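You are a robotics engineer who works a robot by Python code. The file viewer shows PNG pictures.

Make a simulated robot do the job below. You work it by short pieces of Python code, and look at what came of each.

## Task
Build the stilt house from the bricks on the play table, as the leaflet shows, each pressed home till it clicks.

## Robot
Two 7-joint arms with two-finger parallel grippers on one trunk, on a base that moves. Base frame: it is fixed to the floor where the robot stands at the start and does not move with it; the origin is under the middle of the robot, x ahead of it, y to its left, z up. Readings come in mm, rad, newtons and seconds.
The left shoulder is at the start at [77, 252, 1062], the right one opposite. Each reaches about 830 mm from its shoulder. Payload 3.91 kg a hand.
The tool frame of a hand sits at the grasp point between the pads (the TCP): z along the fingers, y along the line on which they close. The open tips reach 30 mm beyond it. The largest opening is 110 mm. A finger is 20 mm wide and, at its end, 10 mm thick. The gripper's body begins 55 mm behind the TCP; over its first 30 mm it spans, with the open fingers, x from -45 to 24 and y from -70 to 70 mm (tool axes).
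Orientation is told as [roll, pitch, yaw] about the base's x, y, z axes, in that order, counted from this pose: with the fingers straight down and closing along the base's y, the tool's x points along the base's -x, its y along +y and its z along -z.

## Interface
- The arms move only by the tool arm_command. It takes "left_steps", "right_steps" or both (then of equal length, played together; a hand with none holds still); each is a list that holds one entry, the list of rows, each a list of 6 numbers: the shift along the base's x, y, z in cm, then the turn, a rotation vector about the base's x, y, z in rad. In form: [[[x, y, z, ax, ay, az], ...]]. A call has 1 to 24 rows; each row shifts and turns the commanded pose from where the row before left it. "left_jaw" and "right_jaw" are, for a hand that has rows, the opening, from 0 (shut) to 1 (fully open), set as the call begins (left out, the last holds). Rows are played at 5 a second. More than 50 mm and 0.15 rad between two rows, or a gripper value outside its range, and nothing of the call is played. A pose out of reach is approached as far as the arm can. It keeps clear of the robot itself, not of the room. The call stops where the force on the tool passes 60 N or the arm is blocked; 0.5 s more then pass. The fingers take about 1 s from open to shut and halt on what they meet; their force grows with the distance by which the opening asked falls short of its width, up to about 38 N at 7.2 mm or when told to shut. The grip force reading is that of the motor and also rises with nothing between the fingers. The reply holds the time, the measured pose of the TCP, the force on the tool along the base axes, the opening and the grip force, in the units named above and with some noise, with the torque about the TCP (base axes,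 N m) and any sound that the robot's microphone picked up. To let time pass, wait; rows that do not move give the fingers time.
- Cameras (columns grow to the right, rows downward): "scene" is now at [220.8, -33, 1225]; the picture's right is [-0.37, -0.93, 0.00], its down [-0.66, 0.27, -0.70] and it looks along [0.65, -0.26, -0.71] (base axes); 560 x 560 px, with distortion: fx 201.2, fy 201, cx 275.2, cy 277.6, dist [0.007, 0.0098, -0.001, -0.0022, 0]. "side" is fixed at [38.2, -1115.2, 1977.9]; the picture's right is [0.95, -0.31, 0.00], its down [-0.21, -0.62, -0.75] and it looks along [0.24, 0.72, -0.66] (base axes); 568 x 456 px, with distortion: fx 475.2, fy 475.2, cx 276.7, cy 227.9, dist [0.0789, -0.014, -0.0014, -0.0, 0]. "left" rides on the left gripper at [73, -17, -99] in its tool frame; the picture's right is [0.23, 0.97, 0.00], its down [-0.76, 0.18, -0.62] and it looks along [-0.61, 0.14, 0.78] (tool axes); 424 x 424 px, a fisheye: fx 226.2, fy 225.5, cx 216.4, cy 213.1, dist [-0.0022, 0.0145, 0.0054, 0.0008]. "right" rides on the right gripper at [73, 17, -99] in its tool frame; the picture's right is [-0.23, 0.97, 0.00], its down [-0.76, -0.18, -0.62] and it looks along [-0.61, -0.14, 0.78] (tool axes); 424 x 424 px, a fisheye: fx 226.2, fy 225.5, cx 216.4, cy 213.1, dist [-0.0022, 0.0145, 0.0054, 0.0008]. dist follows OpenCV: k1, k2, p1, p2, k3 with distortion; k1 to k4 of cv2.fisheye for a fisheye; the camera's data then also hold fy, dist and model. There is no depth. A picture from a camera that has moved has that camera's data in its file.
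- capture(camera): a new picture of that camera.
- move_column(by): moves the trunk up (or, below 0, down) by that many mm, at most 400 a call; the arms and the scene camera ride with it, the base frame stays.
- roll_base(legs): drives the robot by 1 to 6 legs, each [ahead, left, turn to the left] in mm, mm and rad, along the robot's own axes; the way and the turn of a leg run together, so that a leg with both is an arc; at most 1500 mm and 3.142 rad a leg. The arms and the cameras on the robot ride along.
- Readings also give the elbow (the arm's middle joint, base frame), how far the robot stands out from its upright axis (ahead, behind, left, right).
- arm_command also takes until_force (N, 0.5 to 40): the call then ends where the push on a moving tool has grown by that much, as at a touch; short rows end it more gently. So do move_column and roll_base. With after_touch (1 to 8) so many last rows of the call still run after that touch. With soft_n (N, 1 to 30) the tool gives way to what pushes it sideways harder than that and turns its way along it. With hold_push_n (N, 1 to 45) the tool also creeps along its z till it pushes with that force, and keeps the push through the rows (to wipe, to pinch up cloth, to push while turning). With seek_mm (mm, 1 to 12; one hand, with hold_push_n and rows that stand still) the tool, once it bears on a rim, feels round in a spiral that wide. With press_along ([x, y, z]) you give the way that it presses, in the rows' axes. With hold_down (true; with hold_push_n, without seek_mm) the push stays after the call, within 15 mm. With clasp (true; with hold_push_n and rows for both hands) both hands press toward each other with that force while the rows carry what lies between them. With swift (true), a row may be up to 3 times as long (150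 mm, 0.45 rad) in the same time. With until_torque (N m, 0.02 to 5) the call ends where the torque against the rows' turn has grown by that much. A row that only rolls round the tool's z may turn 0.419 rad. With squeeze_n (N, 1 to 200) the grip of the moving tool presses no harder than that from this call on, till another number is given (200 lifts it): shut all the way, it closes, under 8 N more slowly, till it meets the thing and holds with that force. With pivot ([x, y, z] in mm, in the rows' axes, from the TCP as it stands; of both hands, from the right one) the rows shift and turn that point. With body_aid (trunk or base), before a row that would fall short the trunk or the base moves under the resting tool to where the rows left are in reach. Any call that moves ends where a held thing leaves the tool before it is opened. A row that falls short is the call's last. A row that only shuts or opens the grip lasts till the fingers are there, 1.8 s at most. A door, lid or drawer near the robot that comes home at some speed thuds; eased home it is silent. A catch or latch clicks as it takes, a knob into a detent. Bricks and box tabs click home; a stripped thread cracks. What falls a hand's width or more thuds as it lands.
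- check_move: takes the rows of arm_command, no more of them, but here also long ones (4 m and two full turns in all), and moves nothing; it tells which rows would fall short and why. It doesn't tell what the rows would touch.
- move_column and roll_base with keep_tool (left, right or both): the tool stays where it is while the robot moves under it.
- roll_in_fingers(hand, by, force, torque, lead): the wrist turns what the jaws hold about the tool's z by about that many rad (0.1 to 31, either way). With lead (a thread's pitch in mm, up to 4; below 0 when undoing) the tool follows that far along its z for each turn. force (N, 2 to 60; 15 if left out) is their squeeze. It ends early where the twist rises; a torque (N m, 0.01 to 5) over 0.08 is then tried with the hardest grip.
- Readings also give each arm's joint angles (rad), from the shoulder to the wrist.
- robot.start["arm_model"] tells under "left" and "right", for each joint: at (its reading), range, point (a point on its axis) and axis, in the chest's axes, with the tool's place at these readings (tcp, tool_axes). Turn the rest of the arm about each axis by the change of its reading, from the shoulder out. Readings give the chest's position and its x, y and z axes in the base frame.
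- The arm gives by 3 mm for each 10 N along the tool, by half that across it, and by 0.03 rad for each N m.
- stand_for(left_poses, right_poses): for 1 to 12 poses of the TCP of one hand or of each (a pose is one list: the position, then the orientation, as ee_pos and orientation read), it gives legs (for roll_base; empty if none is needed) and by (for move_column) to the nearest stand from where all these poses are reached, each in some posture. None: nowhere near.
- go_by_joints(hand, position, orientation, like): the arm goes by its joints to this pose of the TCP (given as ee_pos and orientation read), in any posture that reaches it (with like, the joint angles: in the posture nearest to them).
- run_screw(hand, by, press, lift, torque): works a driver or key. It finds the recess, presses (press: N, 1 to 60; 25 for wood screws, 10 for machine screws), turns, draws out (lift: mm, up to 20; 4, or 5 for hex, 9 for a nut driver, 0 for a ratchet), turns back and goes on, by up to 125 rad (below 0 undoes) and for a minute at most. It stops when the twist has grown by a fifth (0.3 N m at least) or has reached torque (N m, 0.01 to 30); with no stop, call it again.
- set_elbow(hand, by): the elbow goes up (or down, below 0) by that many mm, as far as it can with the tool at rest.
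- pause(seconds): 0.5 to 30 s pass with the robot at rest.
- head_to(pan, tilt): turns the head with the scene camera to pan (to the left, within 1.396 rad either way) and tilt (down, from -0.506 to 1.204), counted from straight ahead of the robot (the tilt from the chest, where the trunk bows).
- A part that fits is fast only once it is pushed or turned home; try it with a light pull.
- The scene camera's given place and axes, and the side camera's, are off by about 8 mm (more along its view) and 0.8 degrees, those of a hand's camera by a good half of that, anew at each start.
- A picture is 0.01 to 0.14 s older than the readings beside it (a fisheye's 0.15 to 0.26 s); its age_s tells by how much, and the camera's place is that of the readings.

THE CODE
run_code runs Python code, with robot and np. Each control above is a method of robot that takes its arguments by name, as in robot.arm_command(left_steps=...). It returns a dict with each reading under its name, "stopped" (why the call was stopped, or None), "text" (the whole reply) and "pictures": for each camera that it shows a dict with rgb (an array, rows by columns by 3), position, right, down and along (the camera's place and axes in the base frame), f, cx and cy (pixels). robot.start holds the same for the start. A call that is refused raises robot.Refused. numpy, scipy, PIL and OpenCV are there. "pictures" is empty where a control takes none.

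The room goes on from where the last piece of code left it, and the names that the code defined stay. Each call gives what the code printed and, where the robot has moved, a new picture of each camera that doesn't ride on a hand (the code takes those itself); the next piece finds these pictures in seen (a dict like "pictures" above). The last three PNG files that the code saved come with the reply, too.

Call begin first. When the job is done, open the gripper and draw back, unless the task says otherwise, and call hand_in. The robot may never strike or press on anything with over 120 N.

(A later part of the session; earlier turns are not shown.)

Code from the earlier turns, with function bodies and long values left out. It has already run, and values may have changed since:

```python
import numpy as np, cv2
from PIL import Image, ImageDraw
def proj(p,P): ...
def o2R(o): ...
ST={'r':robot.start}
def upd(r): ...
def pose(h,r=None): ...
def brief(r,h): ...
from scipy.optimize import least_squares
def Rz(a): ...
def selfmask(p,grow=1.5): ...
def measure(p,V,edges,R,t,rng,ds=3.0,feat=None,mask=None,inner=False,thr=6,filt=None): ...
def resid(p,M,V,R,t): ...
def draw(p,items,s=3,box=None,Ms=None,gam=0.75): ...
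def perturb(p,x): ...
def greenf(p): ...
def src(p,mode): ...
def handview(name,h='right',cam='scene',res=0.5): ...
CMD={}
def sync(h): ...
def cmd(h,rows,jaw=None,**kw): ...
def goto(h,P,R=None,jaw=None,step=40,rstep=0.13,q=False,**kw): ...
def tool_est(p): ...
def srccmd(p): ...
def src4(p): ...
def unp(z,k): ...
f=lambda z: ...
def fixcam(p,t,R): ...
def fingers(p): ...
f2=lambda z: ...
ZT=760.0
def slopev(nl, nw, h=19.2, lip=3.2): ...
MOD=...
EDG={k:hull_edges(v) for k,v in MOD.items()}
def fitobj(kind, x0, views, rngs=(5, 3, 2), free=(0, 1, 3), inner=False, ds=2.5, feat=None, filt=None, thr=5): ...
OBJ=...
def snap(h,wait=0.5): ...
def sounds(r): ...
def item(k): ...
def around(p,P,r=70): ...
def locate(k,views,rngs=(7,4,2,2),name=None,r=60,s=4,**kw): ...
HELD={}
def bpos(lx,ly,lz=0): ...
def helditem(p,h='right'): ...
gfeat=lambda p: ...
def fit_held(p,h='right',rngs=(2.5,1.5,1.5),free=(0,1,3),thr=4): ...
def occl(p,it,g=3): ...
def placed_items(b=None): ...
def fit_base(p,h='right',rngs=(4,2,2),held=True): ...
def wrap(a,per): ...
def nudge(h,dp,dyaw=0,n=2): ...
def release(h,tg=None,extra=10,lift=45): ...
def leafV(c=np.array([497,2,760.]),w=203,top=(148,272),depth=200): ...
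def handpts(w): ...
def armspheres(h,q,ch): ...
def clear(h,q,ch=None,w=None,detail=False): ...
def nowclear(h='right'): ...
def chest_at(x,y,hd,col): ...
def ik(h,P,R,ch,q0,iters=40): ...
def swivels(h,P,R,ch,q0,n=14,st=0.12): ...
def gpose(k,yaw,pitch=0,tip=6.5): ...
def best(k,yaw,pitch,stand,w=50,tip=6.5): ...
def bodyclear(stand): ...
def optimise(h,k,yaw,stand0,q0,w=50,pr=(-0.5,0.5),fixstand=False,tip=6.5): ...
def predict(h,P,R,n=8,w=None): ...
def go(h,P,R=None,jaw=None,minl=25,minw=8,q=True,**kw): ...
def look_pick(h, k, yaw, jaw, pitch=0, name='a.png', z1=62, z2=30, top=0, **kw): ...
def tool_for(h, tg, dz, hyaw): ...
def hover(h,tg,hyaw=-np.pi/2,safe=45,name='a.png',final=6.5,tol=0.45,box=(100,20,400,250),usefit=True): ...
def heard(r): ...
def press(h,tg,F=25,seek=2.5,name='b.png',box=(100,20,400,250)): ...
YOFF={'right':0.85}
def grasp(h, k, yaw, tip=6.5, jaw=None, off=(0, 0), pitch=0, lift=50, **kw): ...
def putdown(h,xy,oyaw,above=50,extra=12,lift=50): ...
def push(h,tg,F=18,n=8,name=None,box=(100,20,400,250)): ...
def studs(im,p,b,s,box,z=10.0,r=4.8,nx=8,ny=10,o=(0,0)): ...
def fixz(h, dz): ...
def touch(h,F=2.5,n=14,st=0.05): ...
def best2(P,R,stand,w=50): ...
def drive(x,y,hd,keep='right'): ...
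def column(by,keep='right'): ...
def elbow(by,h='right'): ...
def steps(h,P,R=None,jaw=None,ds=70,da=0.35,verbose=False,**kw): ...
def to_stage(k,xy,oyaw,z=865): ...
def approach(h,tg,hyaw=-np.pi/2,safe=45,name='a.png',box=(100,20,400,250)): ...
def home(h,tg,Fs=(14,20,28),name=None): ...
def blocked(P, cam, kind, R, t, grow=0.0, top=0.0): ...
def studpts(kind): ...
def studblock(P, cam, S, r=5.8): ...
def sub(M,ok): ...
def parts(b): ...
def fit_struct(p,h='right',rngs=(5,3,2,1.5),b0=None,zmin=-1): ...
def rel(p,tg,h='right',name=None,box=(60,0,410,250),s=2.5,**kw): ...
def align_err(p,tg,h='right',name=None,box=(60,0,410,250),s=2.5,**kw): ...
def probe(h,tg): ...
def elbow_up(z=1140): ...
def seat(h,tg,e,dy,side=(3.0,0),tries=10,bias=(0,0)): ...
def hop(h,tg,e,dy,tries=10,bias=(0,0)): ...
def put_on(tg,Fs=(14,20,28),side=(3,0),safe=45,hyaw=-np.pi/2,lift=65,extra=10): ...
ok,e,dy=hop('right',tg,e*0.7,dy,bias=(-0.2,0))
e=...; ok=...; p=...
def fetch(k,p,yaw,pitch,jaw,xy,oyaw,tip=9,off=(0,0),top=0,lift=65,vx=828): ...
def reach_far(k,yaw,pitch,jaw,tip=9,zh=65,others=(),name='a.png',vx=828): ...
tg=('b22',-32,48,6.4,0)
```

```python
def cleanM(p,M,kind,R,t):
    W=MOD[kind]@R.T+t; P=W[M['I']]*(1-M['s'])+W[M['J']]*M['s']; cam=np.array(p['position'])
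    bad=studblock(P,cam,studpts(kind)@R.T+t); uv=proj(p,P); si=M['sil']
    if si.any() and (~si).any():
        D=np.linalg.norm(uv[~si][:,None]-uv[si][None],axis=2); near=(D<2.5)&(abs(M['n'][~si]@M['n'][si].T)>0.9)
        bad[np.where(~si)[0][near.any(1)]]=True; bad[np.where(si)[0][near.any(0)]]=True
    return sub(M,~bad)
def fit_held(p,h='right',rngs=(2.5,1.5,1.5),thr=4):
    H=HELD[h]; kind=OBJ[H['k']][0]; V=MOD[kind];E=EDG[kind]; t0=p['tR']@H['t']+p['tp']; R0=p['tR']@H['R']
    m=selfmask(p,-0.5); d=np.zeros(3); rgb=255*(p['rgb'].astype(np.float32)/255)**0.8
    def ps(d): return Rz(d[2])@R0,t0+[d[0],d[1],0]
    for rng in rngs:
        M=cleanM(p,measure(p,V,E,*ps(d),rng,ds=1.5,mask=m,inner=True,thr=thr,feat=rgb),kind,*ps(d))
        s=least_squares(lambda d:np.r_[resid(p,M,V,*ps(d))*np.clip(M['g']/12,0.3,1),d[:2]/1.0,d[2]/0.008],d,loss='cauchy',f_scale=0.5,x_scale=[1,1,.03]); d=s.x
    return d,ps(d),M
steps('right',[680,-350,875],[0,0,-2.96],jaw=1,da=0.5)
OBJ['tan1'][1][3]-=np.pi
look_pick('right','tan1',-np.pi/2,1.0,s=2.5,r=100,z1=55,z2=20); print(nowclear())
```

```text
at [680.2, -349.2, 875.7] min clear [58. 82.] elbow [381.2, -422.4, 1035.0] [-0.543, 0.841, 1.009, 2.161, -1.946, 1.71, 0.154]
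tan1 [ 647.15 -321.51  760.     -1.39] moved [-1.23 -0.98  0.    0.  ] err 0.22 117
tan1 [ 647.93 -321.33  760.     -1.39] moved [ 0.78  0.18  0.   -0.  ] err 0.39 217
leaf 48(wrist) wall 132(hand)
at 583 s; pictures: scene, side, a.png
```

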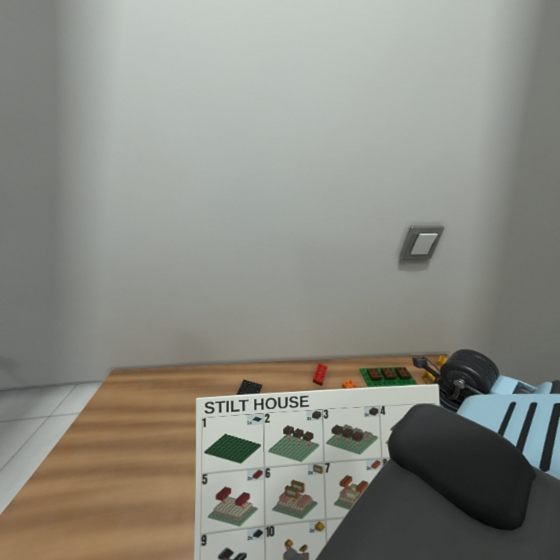

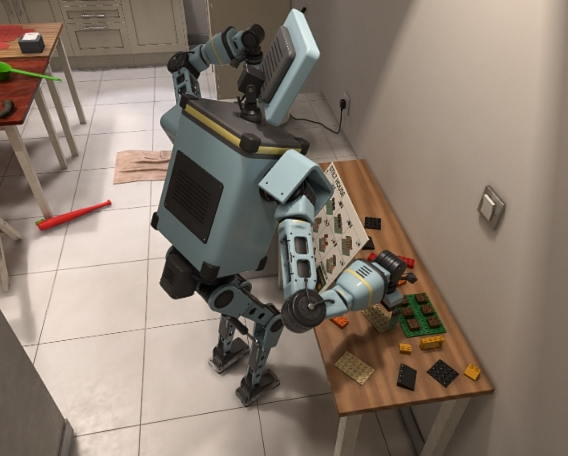

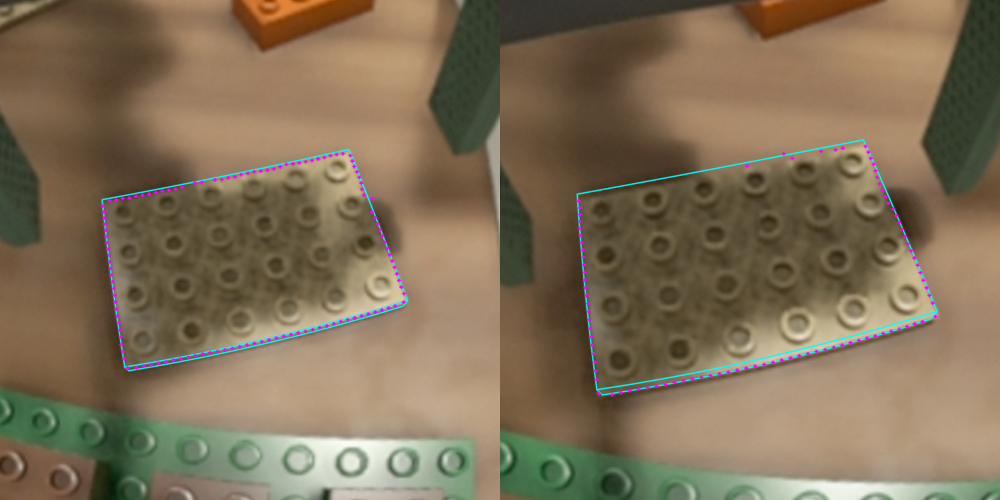

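```python
def grasp_flat(h,k,yaw,jaw,lift=60,pitch=0):
    x=OBJ[k][1]; R=o2R([0,pitch,x[3]+yaw]); P=np.array([x[0],x[1],x[2]+abs(10*np.sin(pitch))])-R[:,2]*30-R[:,1]*YOFF[h]
    go(h,P+[0,0,18],R,jaw=jaw); go(h,P+[0,0,3],R,step=4,until_force=5)
    r=touch(h,F=2,n=12); print('table touch',bool(r['stopped']),'dz %.1f'%(pose(h)[0][2]-P[2]))
    assert r['stopped'] and abs(pose(h)[0][2]-P[2])<2.8
    pp=snap(h); print('rest force',ST['r'].get(h+'_mean force'))
    r=cmd(h,[[0]*6],jaw=0); r=cmd(h,[[0]*6]*3); brief(r,h)
    t,R=pp['tp'],pp['tR']
    HELD[h]=dict(k=k,t=R.T@(x[:3]-t),R=o2R([0,pitch,yaw]).T); print('in hand',HELD[h]['t'].round(2)); HELD[h]['t'][1]=YOFF[h]
    if pitch==0: HELD[h]['t'][2]=30.2
    r=cmd(h,[[0,0,0.4,0,0,0]]*3+[[0,0,(lift-12)/20,0,0,0]]*2); brief(r,h)
grasp_flat('right','tan1',-np.pi/2,1.0)
tg=('p46',0,-32,25.6,0)
e,dy=approach('right',tg,safe=35)
```

```text
table touch True dz 0.1
rest force [-0.18, -0.26, 0.12]
right t 589.3 pos [649.0, -319.7, 789.4] ori [0.002, 0.0, -2.964] F [0.6, 0.3, 0.0] M [-0.04, 0.01, -0.01] w 94.5 38.0 stop None
in hand [-1.11  0.61 29.4 ]
right t 590.7 pos [648.9, -320.8, 849.1] ori [0.002, 0.002, -2.964] F [-0.3, 0.3, -0.8] M [-0.02, 0.01, 0.01] w 94.5 37.7 stop None
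at [766.3, -372.2, 851.2] min clear [73. 49.] elbow [467.5, -433.8, 1082.9] [-0.56, 1.152, 0.855, 1.82, -1.831, 1.468, -1.1]
high [  0.89  -1.85 -36.74] 0.0026 b[ 772.563 -341.8    758.498   -0.153] res 0.27 n365 sd[0.06 0.06 0.15] held[-0.221  1.859  0.006]
err [  0.98   1.3  -14.36] -0.0026 b[ 773.071 -341.34   758.967   -0.153] res 0.22 n360 sd[0.05 0.05 0.12] held[-0.343 -0.327  0.006]
at 596 s; pictures: scene, side, a.png
```

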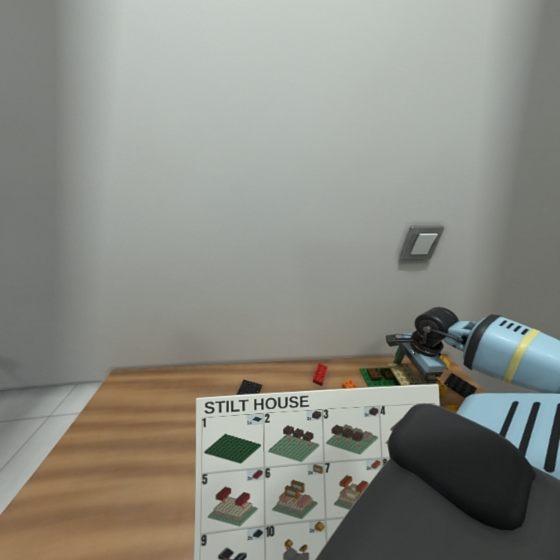

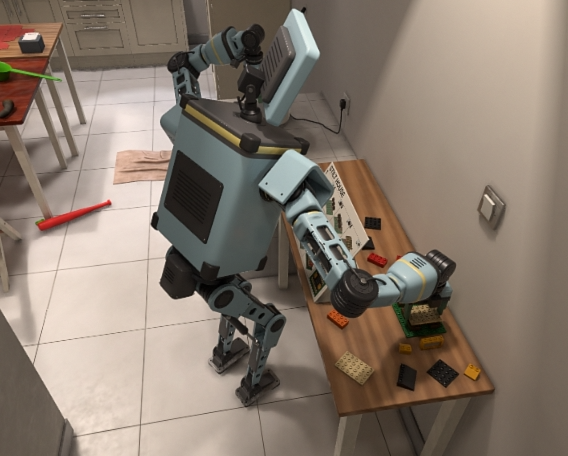

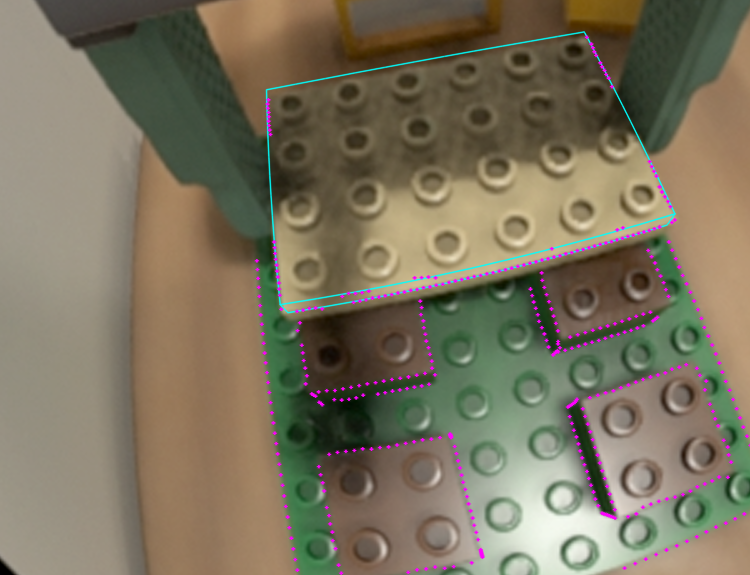

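```python
def adopt(p,h='right',shift=(0,0)):
    H=HELD[h]; H['t']=H['t']+np.array([shift[0],shift[1],0])
    d,(R,t),M=fit_held(p,h); H['t']=p['tR'].T@(t-p['tp']); H['R']=p['tR'].T@R; print('held',H['t'].round(2),d.round(3)); return M
def drawstuds(im,p,items,s,box,hh=4.0,r=4.8):
    im=np.ascontiguousarray(im[::-1,::-1]); a=np.linspace(0,2*np.pi,24)
    for kind,R,t in items:
        for c in studpts(kind):
            C=(c+np.c_[r*np.cos(a),r*np.sin(a),np.full(24,hh)])@R.T+t
            uv=(proj(p,C)+0.5-np.array(box[:2]))*s-0.5
            cv2.polylines(im,[(uv*16).astype(np.int32)],True,(255,255,0),1,cv2.LINE_AA,4)
    return np.ascontiguousarray(im[::-1,::-1])
def showheld(p,h='right',box=(120,90,320,250),s=5,name='a.png',Ms=None):
    V,R,t=helditem(p,h); Image.fromarray(drawstuds(draw(p,[(V,R,t)],s,box,Ms),p,[(OBJ[HELD[h]['k']][0],R,t)],s,box)).save(name)
p=snap('right'); M=adopt(p,shift=(2,0)); showheld(p,Ms=[M]); e,dy=align_err(p,tg)
```

```text
held [ 0.66  0.53 30.2 ] [-0.357 -0.186  0.006]
err [  0.64  -0.9  -14.55] -0.0029 b[ 773.095 -341.468  758.835   -0.153] res 0.23 n359 sd[0.05 0.05 0.12] held[-0.004 -0.     0.   ]
at 597 s; pictures: scene, side, a.png
```

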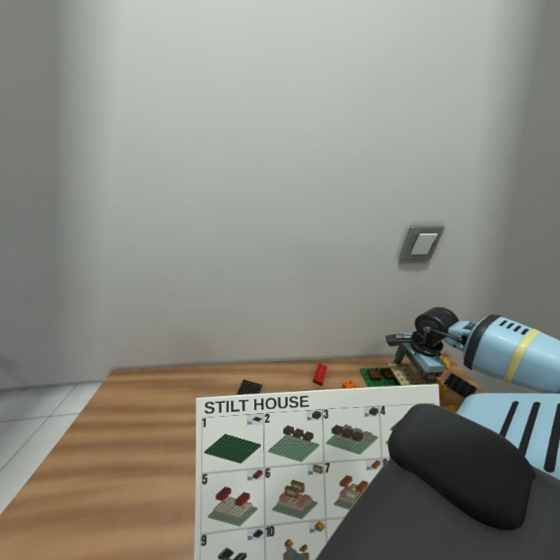

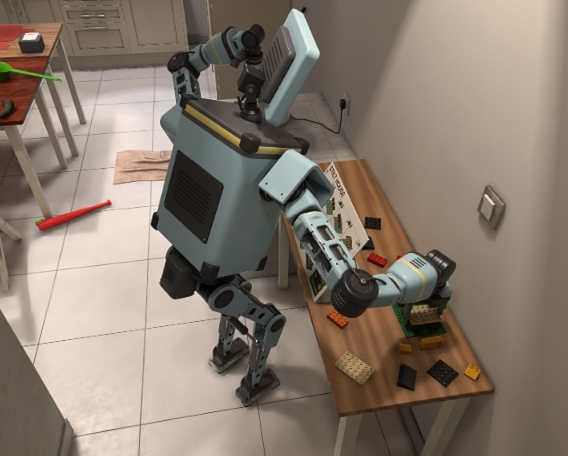

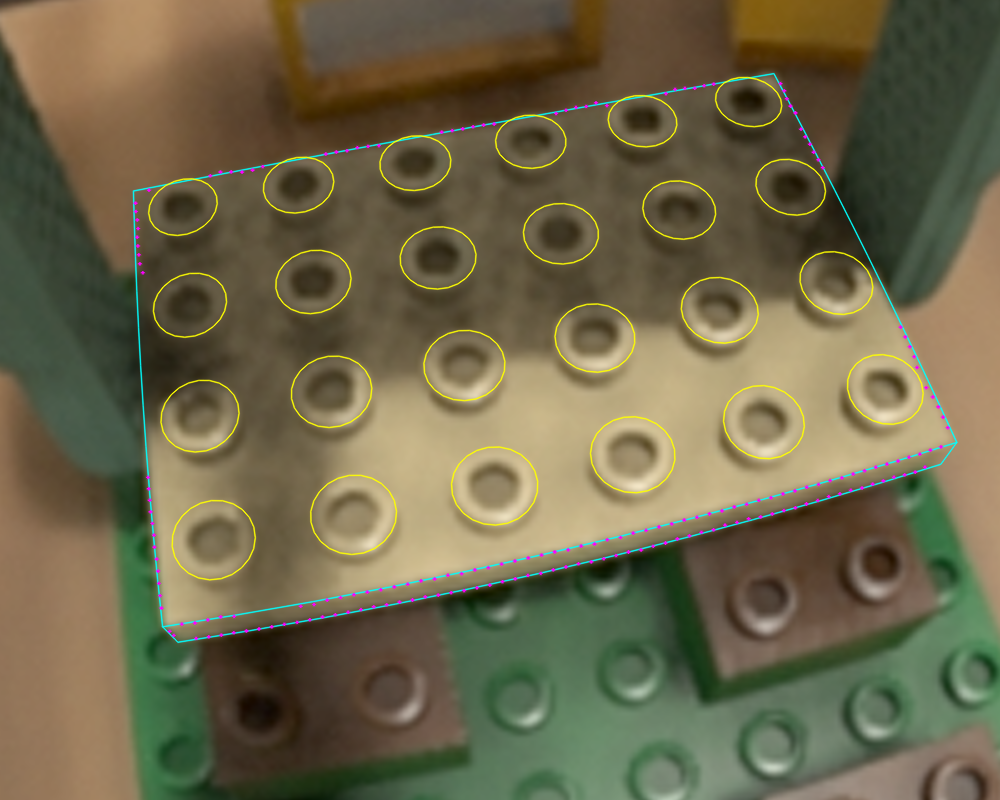

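```python
ok,e,dy=seat('right',tg,e,dy,side=(0,-3),bias=(0,0),tries=7); print(ok)
```

```text
touch True err [-0.94  2.44 -5.12] -0.004 b[ 771.763 -341.354  758.672   -0.154] res 0.19 n339 sd[0.05 0.05 0.1 ] held[ 0.135 -0.045  0.001] 
touch True err [-0.12  0.03 -3.7 ] -0.0006 b[ 772.881 -342.015  758.673   -0.159] res 0.26 n336 sd[0.05 0.05 0.11] held[0.203 0.082 0.001] 
True
at 604 s; pictures: scene, side
```

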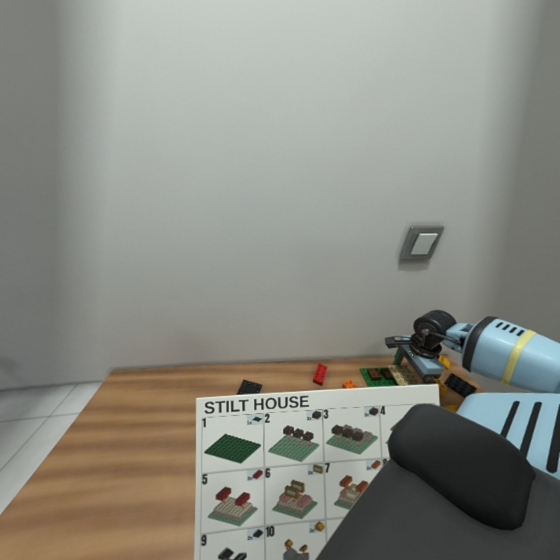

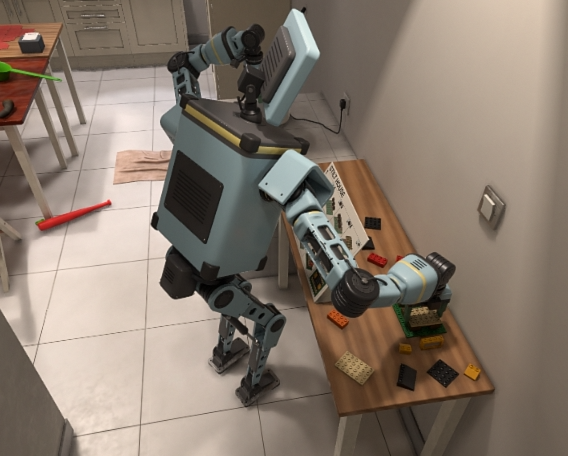

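```python
ok,e=home('right',tg,Fs=(15,25,35,44)); p=snap('right'); showheld(p,s=4)
```

```text
right t 605.1 pos [766.6, -373.5, 818.9] ori [0.004, -0.002, -1.736] F [-2.9, -2.1, 14.8] M [-0.12, 0.07, 0.03] w 94.5 37.8 stop None
[] [-2.98, -2.05, 13.51]
err [-0.18  0.05 -3.13] -0.0008 b[ 772.826 -341.006  759.262   -0.159] res 0.22 n331 sd[0.05 0.04 0.11] held[0.215 0.076 0.001]
right t 607.2 pos [767.3, -373.3, 818.1] ori [0.003, -0.004, -1.734] F [-5.9, -3.5, 26.2] M [-0.07, 0.18, 0.01] w 94.5 37.5 stop None
[] [-4.9, -3.48, 23.63]
err [-0.23  0.05 -2.86] -0.0008 b[ 772.762 -341.452  759.082   -0.159] res 0.23 n331 sd[0.05 0.04 0.11] held[0.225 0.072 0.001]
right t 609.3 pos [767.4, -372.6, 817.7] ori [0.004, -0.012, -1.736] F [-8.1, -3.6, 34.5] M [-0.2, 0.27, 0.0] w 94.5 37.2 stop None
[] [-7.42, -4.21, 32.82]
err [-0.15 -0.06 -1.99] -0.0001 b[ 773.36  -341.425  759.176   -0.158] res 0.22 n332 sd[0.05 0.04 0.1 ] held[0.181 0.138 0.   ]
right t 611.4 pos [766.3, -373.3, 815.0] ori [0.001, -0.008, -1.733] F [-6.8, -6.3, 43.0] M [-0.09, 0.5, 0.05] w 94.5 38.2 stop None
[] [-8.18, -5.72, 40.86]
err [-0.39  0.23  0.31] 0.0003 b[ 772.571 -341.524  758.986   -0.158] res 0.19 n326 sd[0.05 0.04 0.1 ] held[ 0.386 -0.239 -0.001]
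at 612 s; pictures: scene, side, a.png
```

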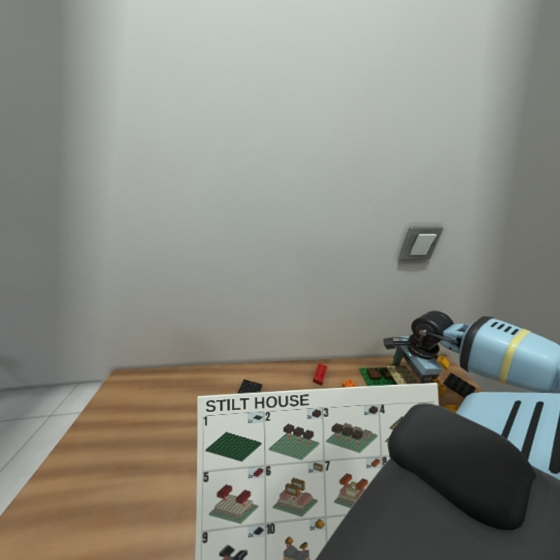

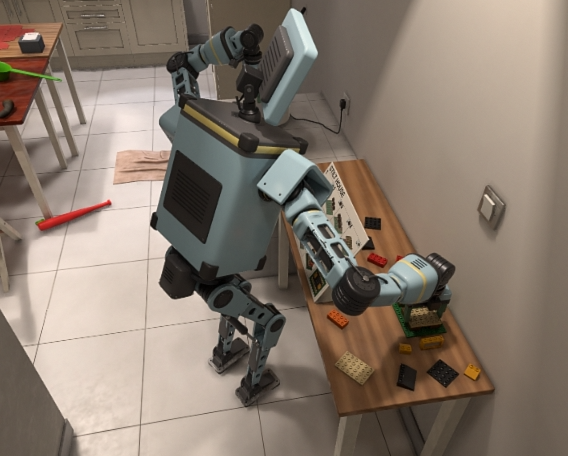

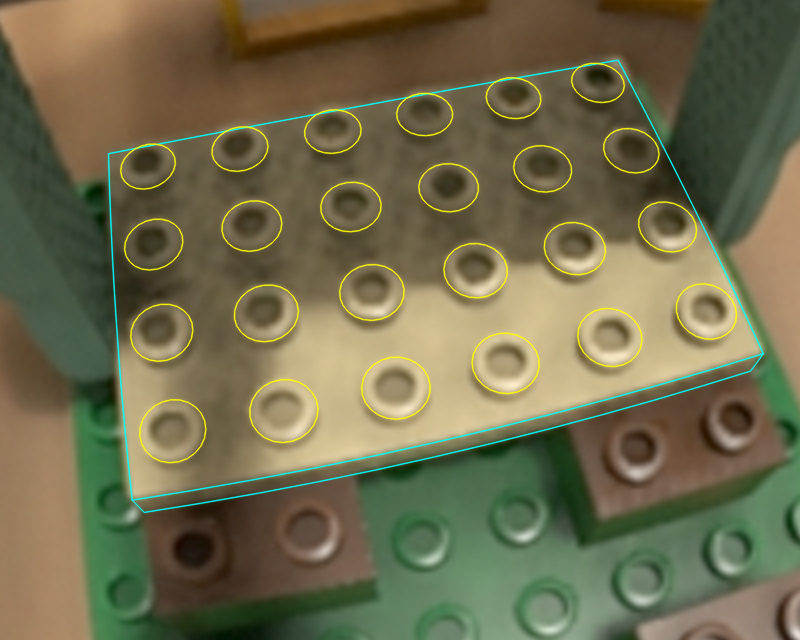

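```python
SND=[]
def upd(r):
    ST['r']=r
    for l in r['text'].split('\n'):
        if l.startswith('heard'): SND.append((r.get('time'),l)); print('   >>',r.get('time'),l)
    return r
ok,e=push('right',tg,F=44,n=10)
sync('right'); r=cmd('right',[[0]*6]*5,hold_push_n=3); brief(r,'right')
release('right',tg,lift=45,extra=14)
p=snap('right'); b,res,n,Ms,sd_=fit_struct(p); print(b,res,n)
def showstruct(p,b,name='a.png',s=3,box=(90,20,390,250),st=True):
    pr=parts(b); im=draw(p,[(MOD[k],R,t) for k,R,t in pr[-1:]],s,box)
    Image.fromarray(drawstuds(im,p,pr[-1:],s,box) if st else im).save(name)
showstruct(p,b)
```

```text
right t 614.6 pos [766.5, -373.1, 814.9] ori [0.001, -0.008, -1.733] F [-6.9, -5.8, 42.1] M [0.02, 0.64, 0.02] w 94.5 38.1 stop None
[] [-7.32, -5.56, 43.88]
err [-0.39  0.3   0.5 ] 0.0005 b[ 772.968 -341.287  759.124   -0.157] res 0.20 n328 sd[0.05 0.04 0.1 ] held[ 0.417 -0.307 -0.001]
right t 616.3 pos [766.6, -373.3, 815.0] ori [0.002, -0.009, -1.735] F [0.9, -0.6, 3.8] M [-0.19, 0.24, 0.03] w 94.5 38.2 stop None
right t 619.1 pos [766.7, -374.2, 858.7] ori [0.001, 0.004, -1.735] F [0.0, 0.6, 0.2] M [-0.01, -0.01, -0.01] w 108.8 0.0 stop None
[ 773.81426654 -341.24376514  759.47965912   -0.16005076] 0.2434825214153813 499
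at 620 s; pictures: scene, side, a.png
```

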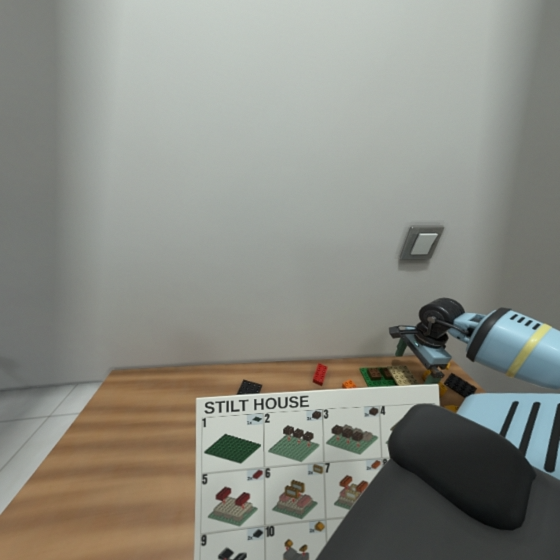

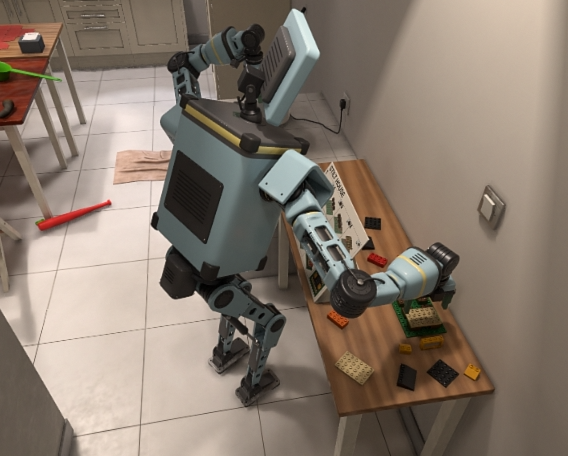

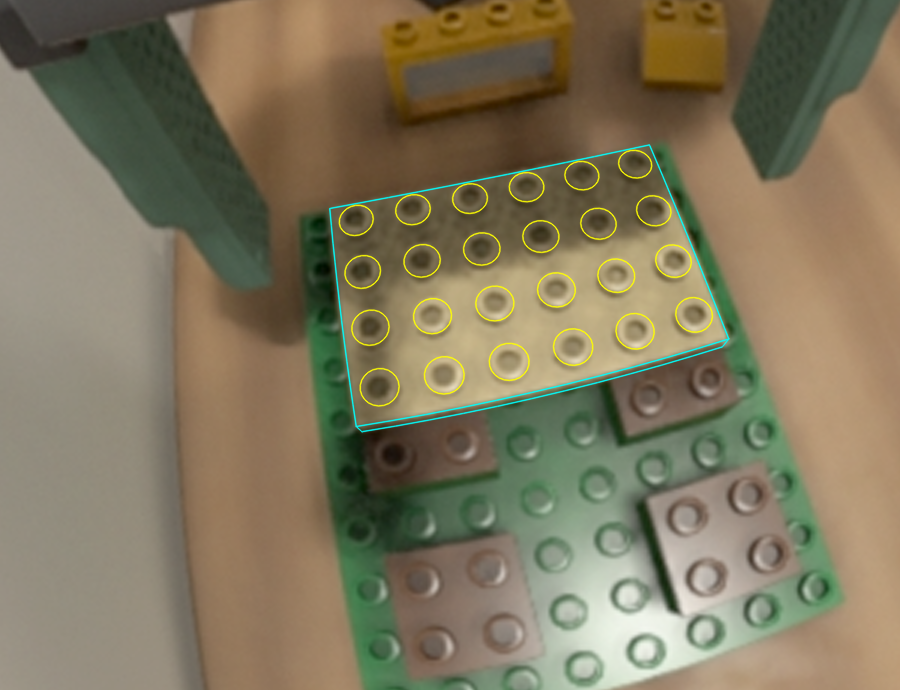

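```python
def thumb(lx,ly,ltop,F=40,hyaw=-np.pi/2,h='right',up=12):
    # ltop: height of the part's top face over the table; the tips land on its studs
    R=o2R([0,0,OBJ['base'][1][3]+hyaw]); P=bpos(lx,ly,ltop+4.3+30)
    go(h,P+[0,0,up],R); go(h,P+[0,0,3],R,step=5,until_force=6)
    r=touch(h,F=3,n=14); z0=pose(h)[0][2]
    r=cmd(h,[[0]*6]*9,hold_push_n=F); z1=pose(h)[0][2]; f=r[h+'_force']
    r=cmd(h,[[0]*6]*5,hold_push_n=3); z2=pose(h)[0][2]
    print('thumb',lx,ly,'z %.1f %.1f %.1f'%(z0-P[2],z1-P[2],z2-P[2]),f)
    cmd(h,[[0,0,up/20,0,0,0]]*2)
cmd('right',[[0]*6],jaw=0); cmd('right',[[0]*6]*2)
for lx,ly in[(0,-34),(32,-48),(-32,-48),(-32,-14),(32,-14)]: thumb(lx,ly,32,F=44 if lx==0 else 36)
```

```text
>> 626.4 heard: click
thumb 0 -34 z 0.7 0.4 0.0 [-10.7, -7.6, 44.3]
thumb 32 -48 z 0.3 -0.1 0.0 [-8.0, -5.6, 35.7]
thumb -32 -48 z 0.1 -0.2 0.0 [-7.1, -5.1, 35.2]
thumb -32 -14 z -0.4 -0.5 -0.4 [-7.1, -5.1, 36.2]
thumb 32 -14 z 0.0 -0.1 0.0 [-6.5, -6.3, 37.1]
at 658 s; pictures: scene, side
```

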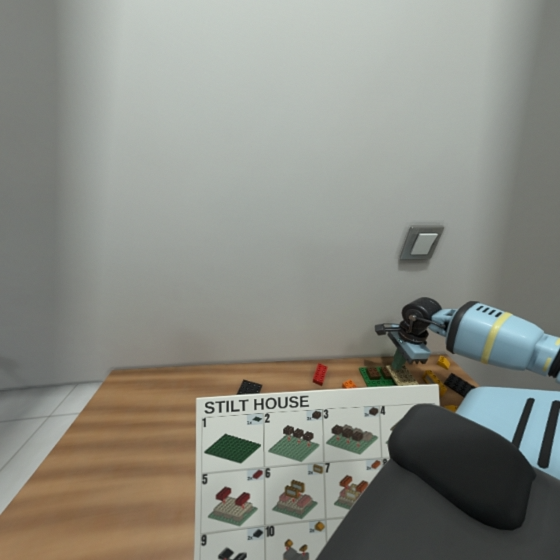

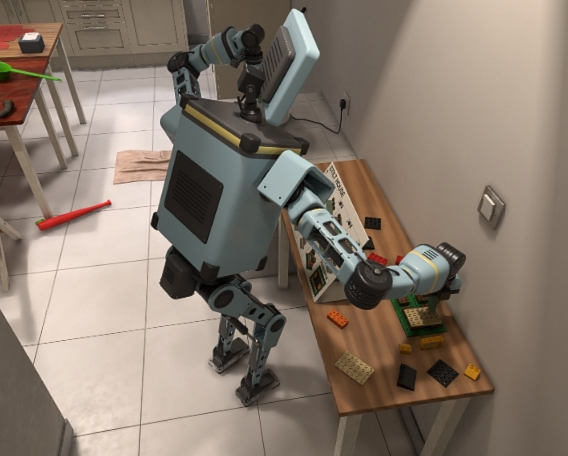

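```python
go('right',CMD['right'][0]+[0,0,35])
OBJ['tan2'][1][3]-=np.pi
steps('right',[520,-450,870],[0,0,-2.61],jaw=1,ds=100,da=0.5)
look_pick('right','tan2',-np.pi/2,1.0,s=2.2,r=100,z1=55,z2=20,name='b.png'); print(nowclear())
grasp_flat('right','tan2',-np.pi/2,1.0,lift=70)
tg=('p46',0,32,25.6,0)
p=snap('right'); M=adopt(p,shift=(0.8,0)); showheld(p,Ms=[M],s=4)
```

```text
at [519.1, -450.4, 867.9] min clear [120.  97.] elbow [227.6, -352.7, 1040.0] [-0.754, 0.361, 1.312, 2.136, -1.941, 1.672, -0.77]
tan2 [ 496.96 -457.22  760.     -1.04] moved [-2.95 -0.98  0.   -0.01] err 0.12 115
tan2 [ 496.97 -457.52  760.     -1.04] moved [ 0.01 -0.3   0.    0.  ] err 0.51 233
leaf 183(hand) wall 264(hand)
table touch True dz -0.5
rest force [0.14, 0.04, 0.2]
right t 670.6 pos [496.5, -457.6, 789.4] ori [0.001, -0.002, -2.61] F [0.0, 0.0, 0.3] M [0.03, 0.0, -0.03] w 94.4 37.8 stop None
in hand [-0.05 -0.35 30.42]
right t 672.1 pos [495.8, -456.4, 861.7] ori [0.001, -0.002, -2.61] F [-0.1, 0.7, -1.0] M [0.03, -0.01, 0.0] w 94.4 38.2 stop None
held [ 1.64  0.64 30.2 ] [0.665 0.63  0.   ]
at 673 s; pictures: scene, side, b.png, a.png
```

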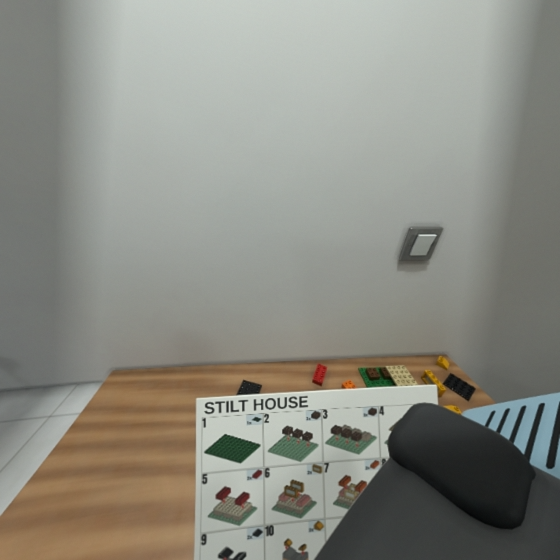

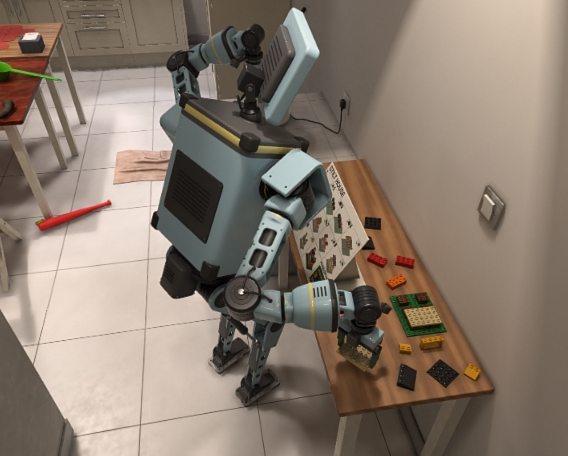

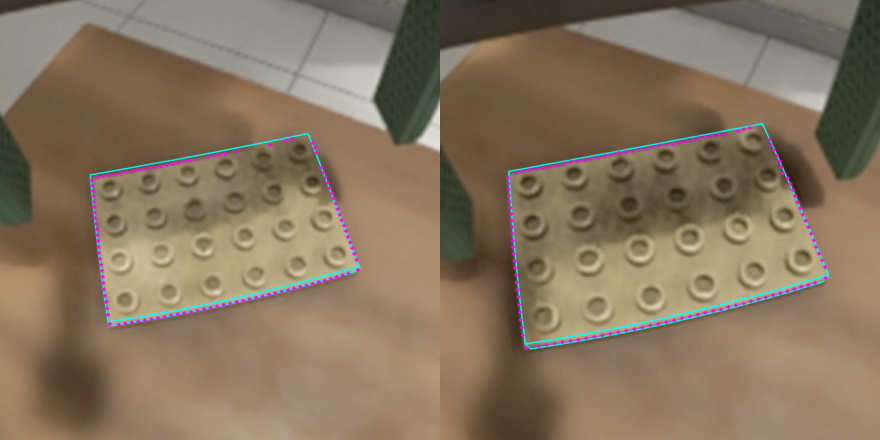

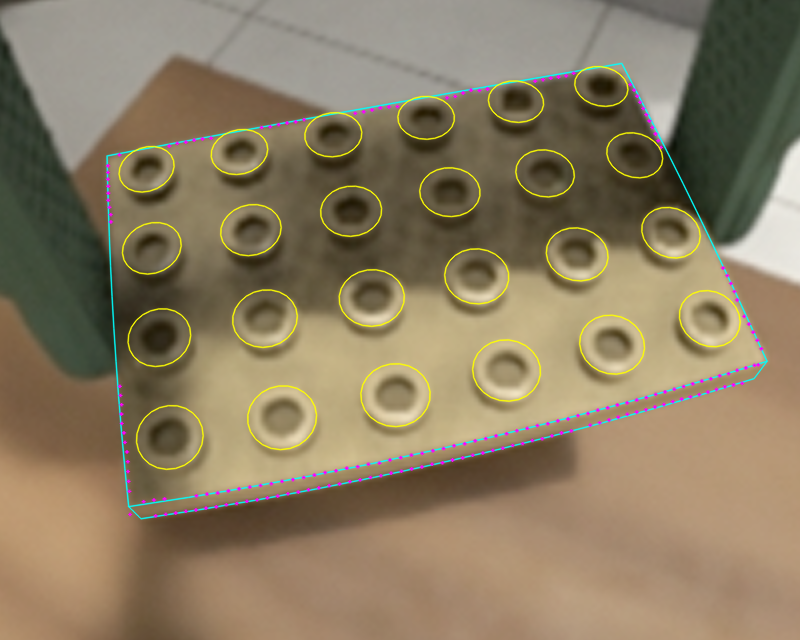

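```python
e,dy=approach('right',tg,safe=38)
ok,e,dy=seat('right',tg,e,dy,side=(0,3),bias=(0,-0.2),tries=7); print(ok)
if ok: ok,e=home('right',tg,Fs=(20,44)); print(ok)
```

```text
at [775.7, -310.8, 858.6] min clear [78. 47.] elbow [496.2, -434.4, 1080.0] [-0.408, 1.216, 0.693, 1.925, -1.848, 1.504, -0.909]
high [  2.88   1.86 -36.9 ] 0.0021 b[ 776.06  -339.422  759.789   -0.157] res 0.18 n216 sd[0.09 0.07 0.22] held[0.032 0.075 0.001]
err [ -0.73   0.7  -12.35] -0.0066 b[ 775.205 -339.43   759.493   -0.16 ] res 0.17 n193 sd[0.08 0.07 0.21] held[0.074 0.066 0.   ]
touch True err [-0.11 -3.26 -4.32] 0.0039 b[ 774.551 -339.863  759.654   -0.159] res 0.11 n122 sd[0.1  0.08 0.27] held[0.123 0.058 0.   ] 
touch True err [ 0.52 -0.48 -4.41] 0.004 b[ 775.622 -339.003  759.386   -0.159] res 0.14 n142 sd[0.09 0.07 0.25] held[ 0.111  0.075 -0.   ] 
touch True err [-0.48 -0.24 -3.97] 0.0005 b[ 775.025 -339.462  759.024   -0.163] res 0.16 n149 sd[0.09 0.07 0.25] held[ 0.102  0.08  -0.001] 
touch True err [ 0.07 -1.91 -4.37] -0.0002 b[ 775.597 -340.477  759.94    -0.163] res 0.13 n132 sd[0.1  0.08 0.26] held[0.119 0.06  0.   ] 
touch True err [-0.41 -0.24 -3.96] -0.0006 b[ 775.061 -340.977  759.241   -0.155] res 0.15 n149 sd[0.09 0.08 0.25] held[ 0.102  0.073 -0.001] 
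touch True err [-0.43 -0.22 -3.98] -0.0006 b[ 774.534 -340.808  759.751   -0.155] res 0.15 n149 sd[0.09 0.07 0.25] held[ 0.112  0.07  -0.001] 
touch True err [-0.5  -0.22 -3.89] -0.0001 b[ 774.728 -340.329  759.658   -0.154] res 0.14 n148 sd[0.09 0.07 0.24] held[ 0.108  0.077 -0.001] 
touch True err [-0.45 -0.22 -3.96] -0.0002 b[ 774.422 -341.307  759.19    -0.155] res 0.14 n150 sd[0.09 0.07 0.25] held[ 0.101  0.073 -0.001] 
False
at 707 s; pictures: scene, side, a.png
```

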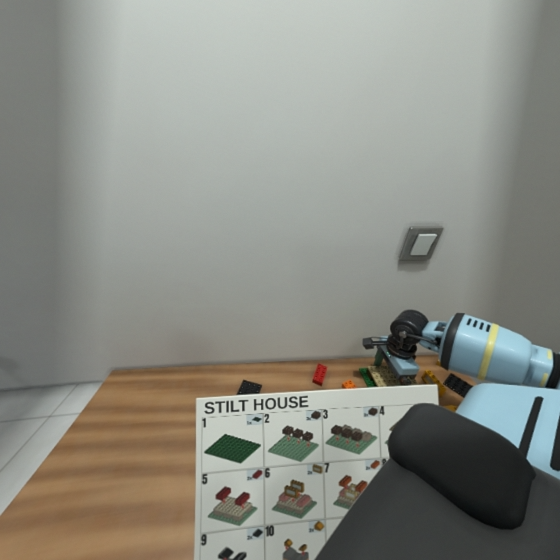

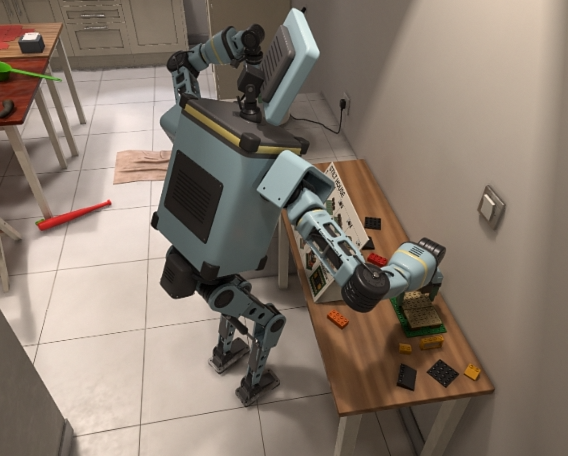

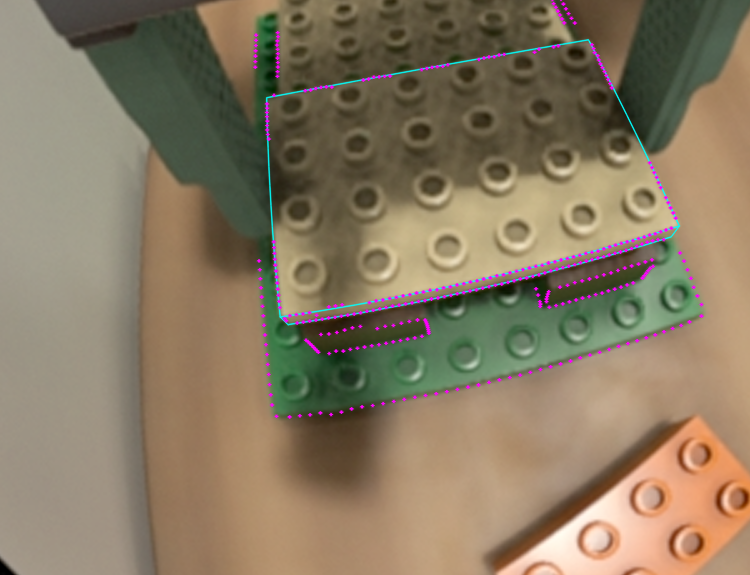

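```python
def hop(h,tg,e,dy,tries=10,bias=(0,0)):
    prev=None
    for i in range(tries):
        assert np.hypot(*e[:2])<6 and abs(dy)<0.05
        g=1.0 if i==0 else 0.65
        nudge(h,[0,0,2.0],n=1); nudge(h,[g*(e[0]-bias[0]),g*(e[1]-bias[1]),0],g*dy,n=1)
        e,dy,r=probe(h,tg)
        if np.hypot(*e[:2])<1.0 and (e[2]>-3.8 or (e[2]>-4.1 and prev is not None and np.linalg.norm(e-prev)<0.2)): return True,e,dy
        prev=e
    return False,e,dy
def clicked(t0): return any(t>t0 and 'click' in l for t,l in SND)
t0=ST['r']['time']
ok,e=home('right',tg,Fs=(20,44)); print(ok)
if not clicked(t0): ok,e=push('right',tg,F=45,n=8)
print(clicked(t0))
```

```text
right t 709.1 pos [779.1, -310.3, 818.7] ori [0.002, -0.002, -1.726] F [-3.9, -4.2, 21.0] M [0.03, 0.17, -0.03] w 94.4 37.9 stop None
[] [-4.48, -2.78, 17.29]
err [-0.44 -0.28 -3.36] 0.0002 b[ 774.381 -340.785  759.408   -0.155] res 0.15 n147 sd[0.09 0.07 0.24] held[ 0.078  0.085 -0.001]
   >> 711.2 heard: click
right t 711.2 pos [778.2, -310.9, 816.5] ori [0.001, -0.007, -1.725] F [-9.2, -6.4, 43.4] M [-0.12, 0.37, -0.05] w 94.4 38.3 stop None
['heard: click'] [-7.16, -5.69, 37.84]
err [-0.44 -0.16 -0.03] -0.0007 b[ 774.433 -341.27   760.199   -0.154] res 0.13 n137 sd[0.11 0.08 0.28] held[ 0.064 -0.04  -0.   ]
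True
True
at 712 s; pictures: scene, side
```

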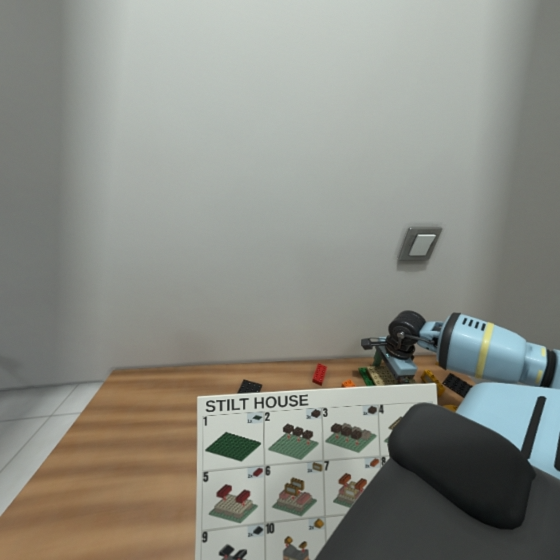

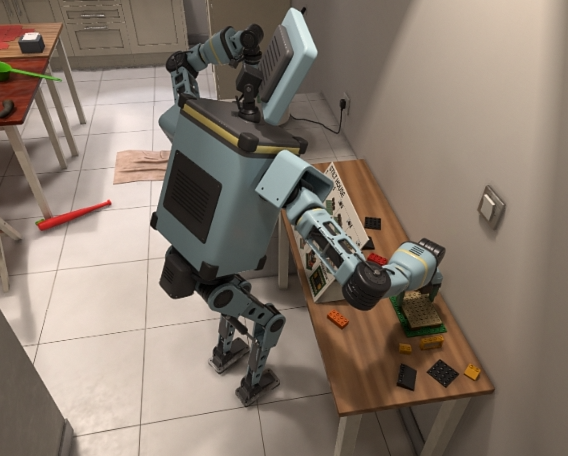

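```python
def ease(h='right'):
    r=cmd(h,[[0]*6]*5,hold_push_n=2)
ease(); release('right',tg,lift=60,extra=14)
p=snap('right'); b,res,n,Ms,sd_=fit_struct(p); print(b,res,n); OBJ['base'][1]=np.r_[b[:2],ZT,b[3]]
showstruct(p,b,'b.png',s=2.5)
p=reach_far('red1',0,-0.25,0.44,others=('red2','or2'))
```

```text
right t 716.8 pos [777.9, -311.1, 874.3] ori [0.002, 0.003, -1.732] F [0.1, 0.2, -0.2] M [-0.02, 0.03, 0.0] w 108.8 0.1 stop None
[ 774.88904349 -341.45463319  759.98969531   -0.15174336] 0.2963483280890332 449
at [782.9, -359.7, 893.2] min clear [78. 45.] elbow [459.4, -435.8, 1078.5] [-0.562, 1.121, 0.935, 2.012, -2.058, 1.492, -1.995]
elbow [472.5, -447.5, 1150.0] [-1.073, 1.232, 1.234, 2.007, -1.95, 1.267, -1.887] leaf 78(hand) wall 56(hand) None
at [827.3, -240.6, 893.5] min clear [63. 31.] elbow [571.0, -416.7, 1152.3] [-0.979, 1.55, 1.134, 2.053, -1.955, 1.342, -1.531]
at [836.6, -125.2, 861.8] min clear [63. 34.] elbow [678.1, -337.6, 1190.3] [-0.906, 1.97, 0.843, 2.002, -1.941, 1.183, -1.136]
red1 [ 852.97 -129.82  760.     -0.68] moved [ 0.32 -0.11  0.    0.01] err 0.23 81
red2 [763.99 -90.35 760.    -0.95] moved [-0.28  0.2   0.   -0.02] err 0.13 61
or2 [ 777.2  -205.52  760.      0.22] moved [ 0.38 -2.03  0.    0.  ] err 0.14 84
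at 728 s; pictures: scene, side, b.png, a.png
```

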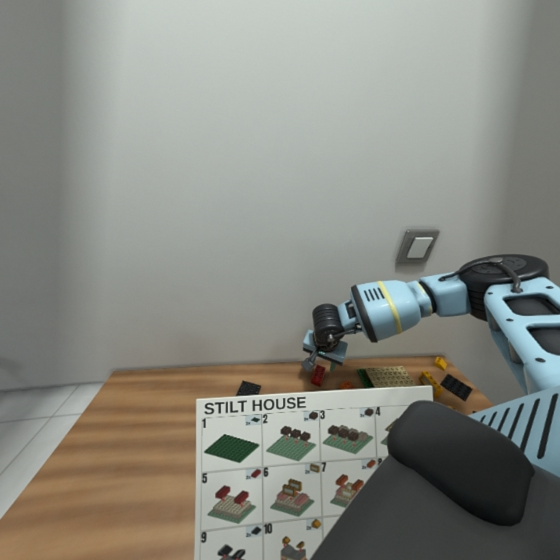

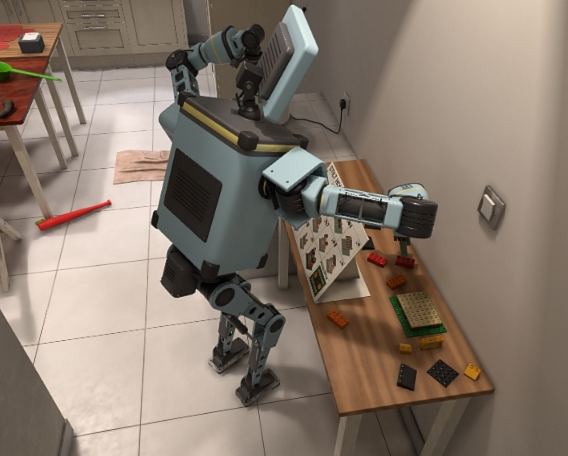

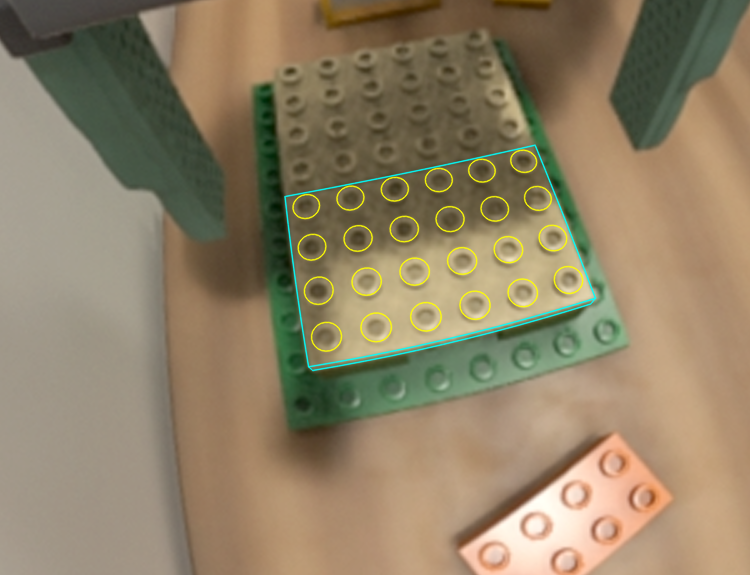

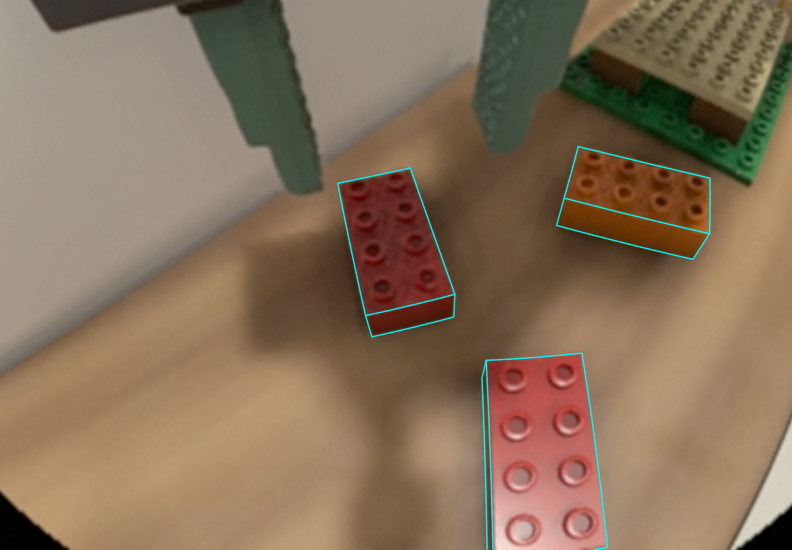

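```python
fetch('red1',p,0,-0.25,0.44,(590,-390),-0.4)
steps('right',[590,-390,870],[0,0,-1.97],jaw=0.8,da=0.6)
look_pick('right','red1',-np.pi/2,0.8,s=2.5,r=75,name='b.png')
grasp('right','red1',-np.pi/2,jaw=0.75,lift=65)
p=snap('right'); M=adopt(p); showheld(p,Ms=[M],s=4)
```

```text
red1 [ 852.84 -129.64  760.     -0.67] moved [-0.13  0.18  0.    0.  ] err 0.25 162
right t 733.9 pos [846.3, -125.3, 798.6] ori [-0.003, -0.246, -0.678] F [0.2, -0.2, -0.4] M [0.02, 0.03, 0.0] w 30.1 37.5 stop None
in hand [ 2.04  1.11 38.51]
right t 735.2 pos [844.5, -127.8, 862.7] ori [-0.003, -0.246, -0.678] F [0.7, 0.6, -0.9] M [-0.03, 0.01, -0.02] w 30.1 37.6 stop None
leaf 90(fore) wall 29(hand)
at [828.5, -238.7, 894.0] min clear [66. 29.] elbow [573.0, -416.9, 1153.4] [-0.3, 1.553, 0.445, 2.04, -1.962, 1.337, -1.545]
at [779.5, -341.2, 889.4] min clear [53. 46.] elbow [458.3, -429.8, 1058.2] [-0.407, 1.075, 0.812, 2.054, -2.124, 1.56, -1.986]
    leaf 33(hand) wall 127(hand) [-0.553, 0.845, 0.99, 2.217, -2.149, 1.573, -2.185] [382.4, -419.7, 1037.9]
at [583.3, -387.6, 891.0] min clear [ 33. 127.] elbow [231.3, -362.9, 1052.2] [-0.81, 0.4, 1.232, 2.395, -2.04, 1.438, -2.67]
set down at dz 0.6 True
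right t 751.4 pos [582.1, -387.4, 846.3] ori [0.0, -0.247, -0.399] F [-0.1, 0.1, 0.0] M [0.03, -0.04, 0.0] w 42.4 0.0 stop None
at [589.8, -388.1, 870.2] min clear [ 48. 221.] elbow [283.8, -386.1, 1035.3] [-0.684, 0.546, 1.147, 2.238, -1.991, 1.698, -1.08]
red1 [ 588.86 -391.59  760.     -0.39] moved [-1.14 -1.59  0.    0.01] err 0.2 85
red1 [ 589.   -391.51  760.     -0.39] moved [ 0.14  0.08  0.   -0.  ] err 0.22 165
right t 763.1 pos [587.8, -389.3, 795.8] ori [0.001, 0.003, -1.963] F [0.2, -0.5, 0.3] M [0.0, -0.02, 0.0] w 62.3 37.5 stop None
in hand [-0.48  1.17 36.11]
right t 764.4 pos [587.3, -389.9, 861.6] ori [0.001, 0.003, -1.963] F [-0.3, -0.3, 0.7] M [0.01, -0.01, 0.03] w 62.3 38.3 stop None
held [-0.47  1.32 36.11] [ 0.44  -0.176 -0.005]
at 765 s; pictures: scene, side, b.png, a.png
```

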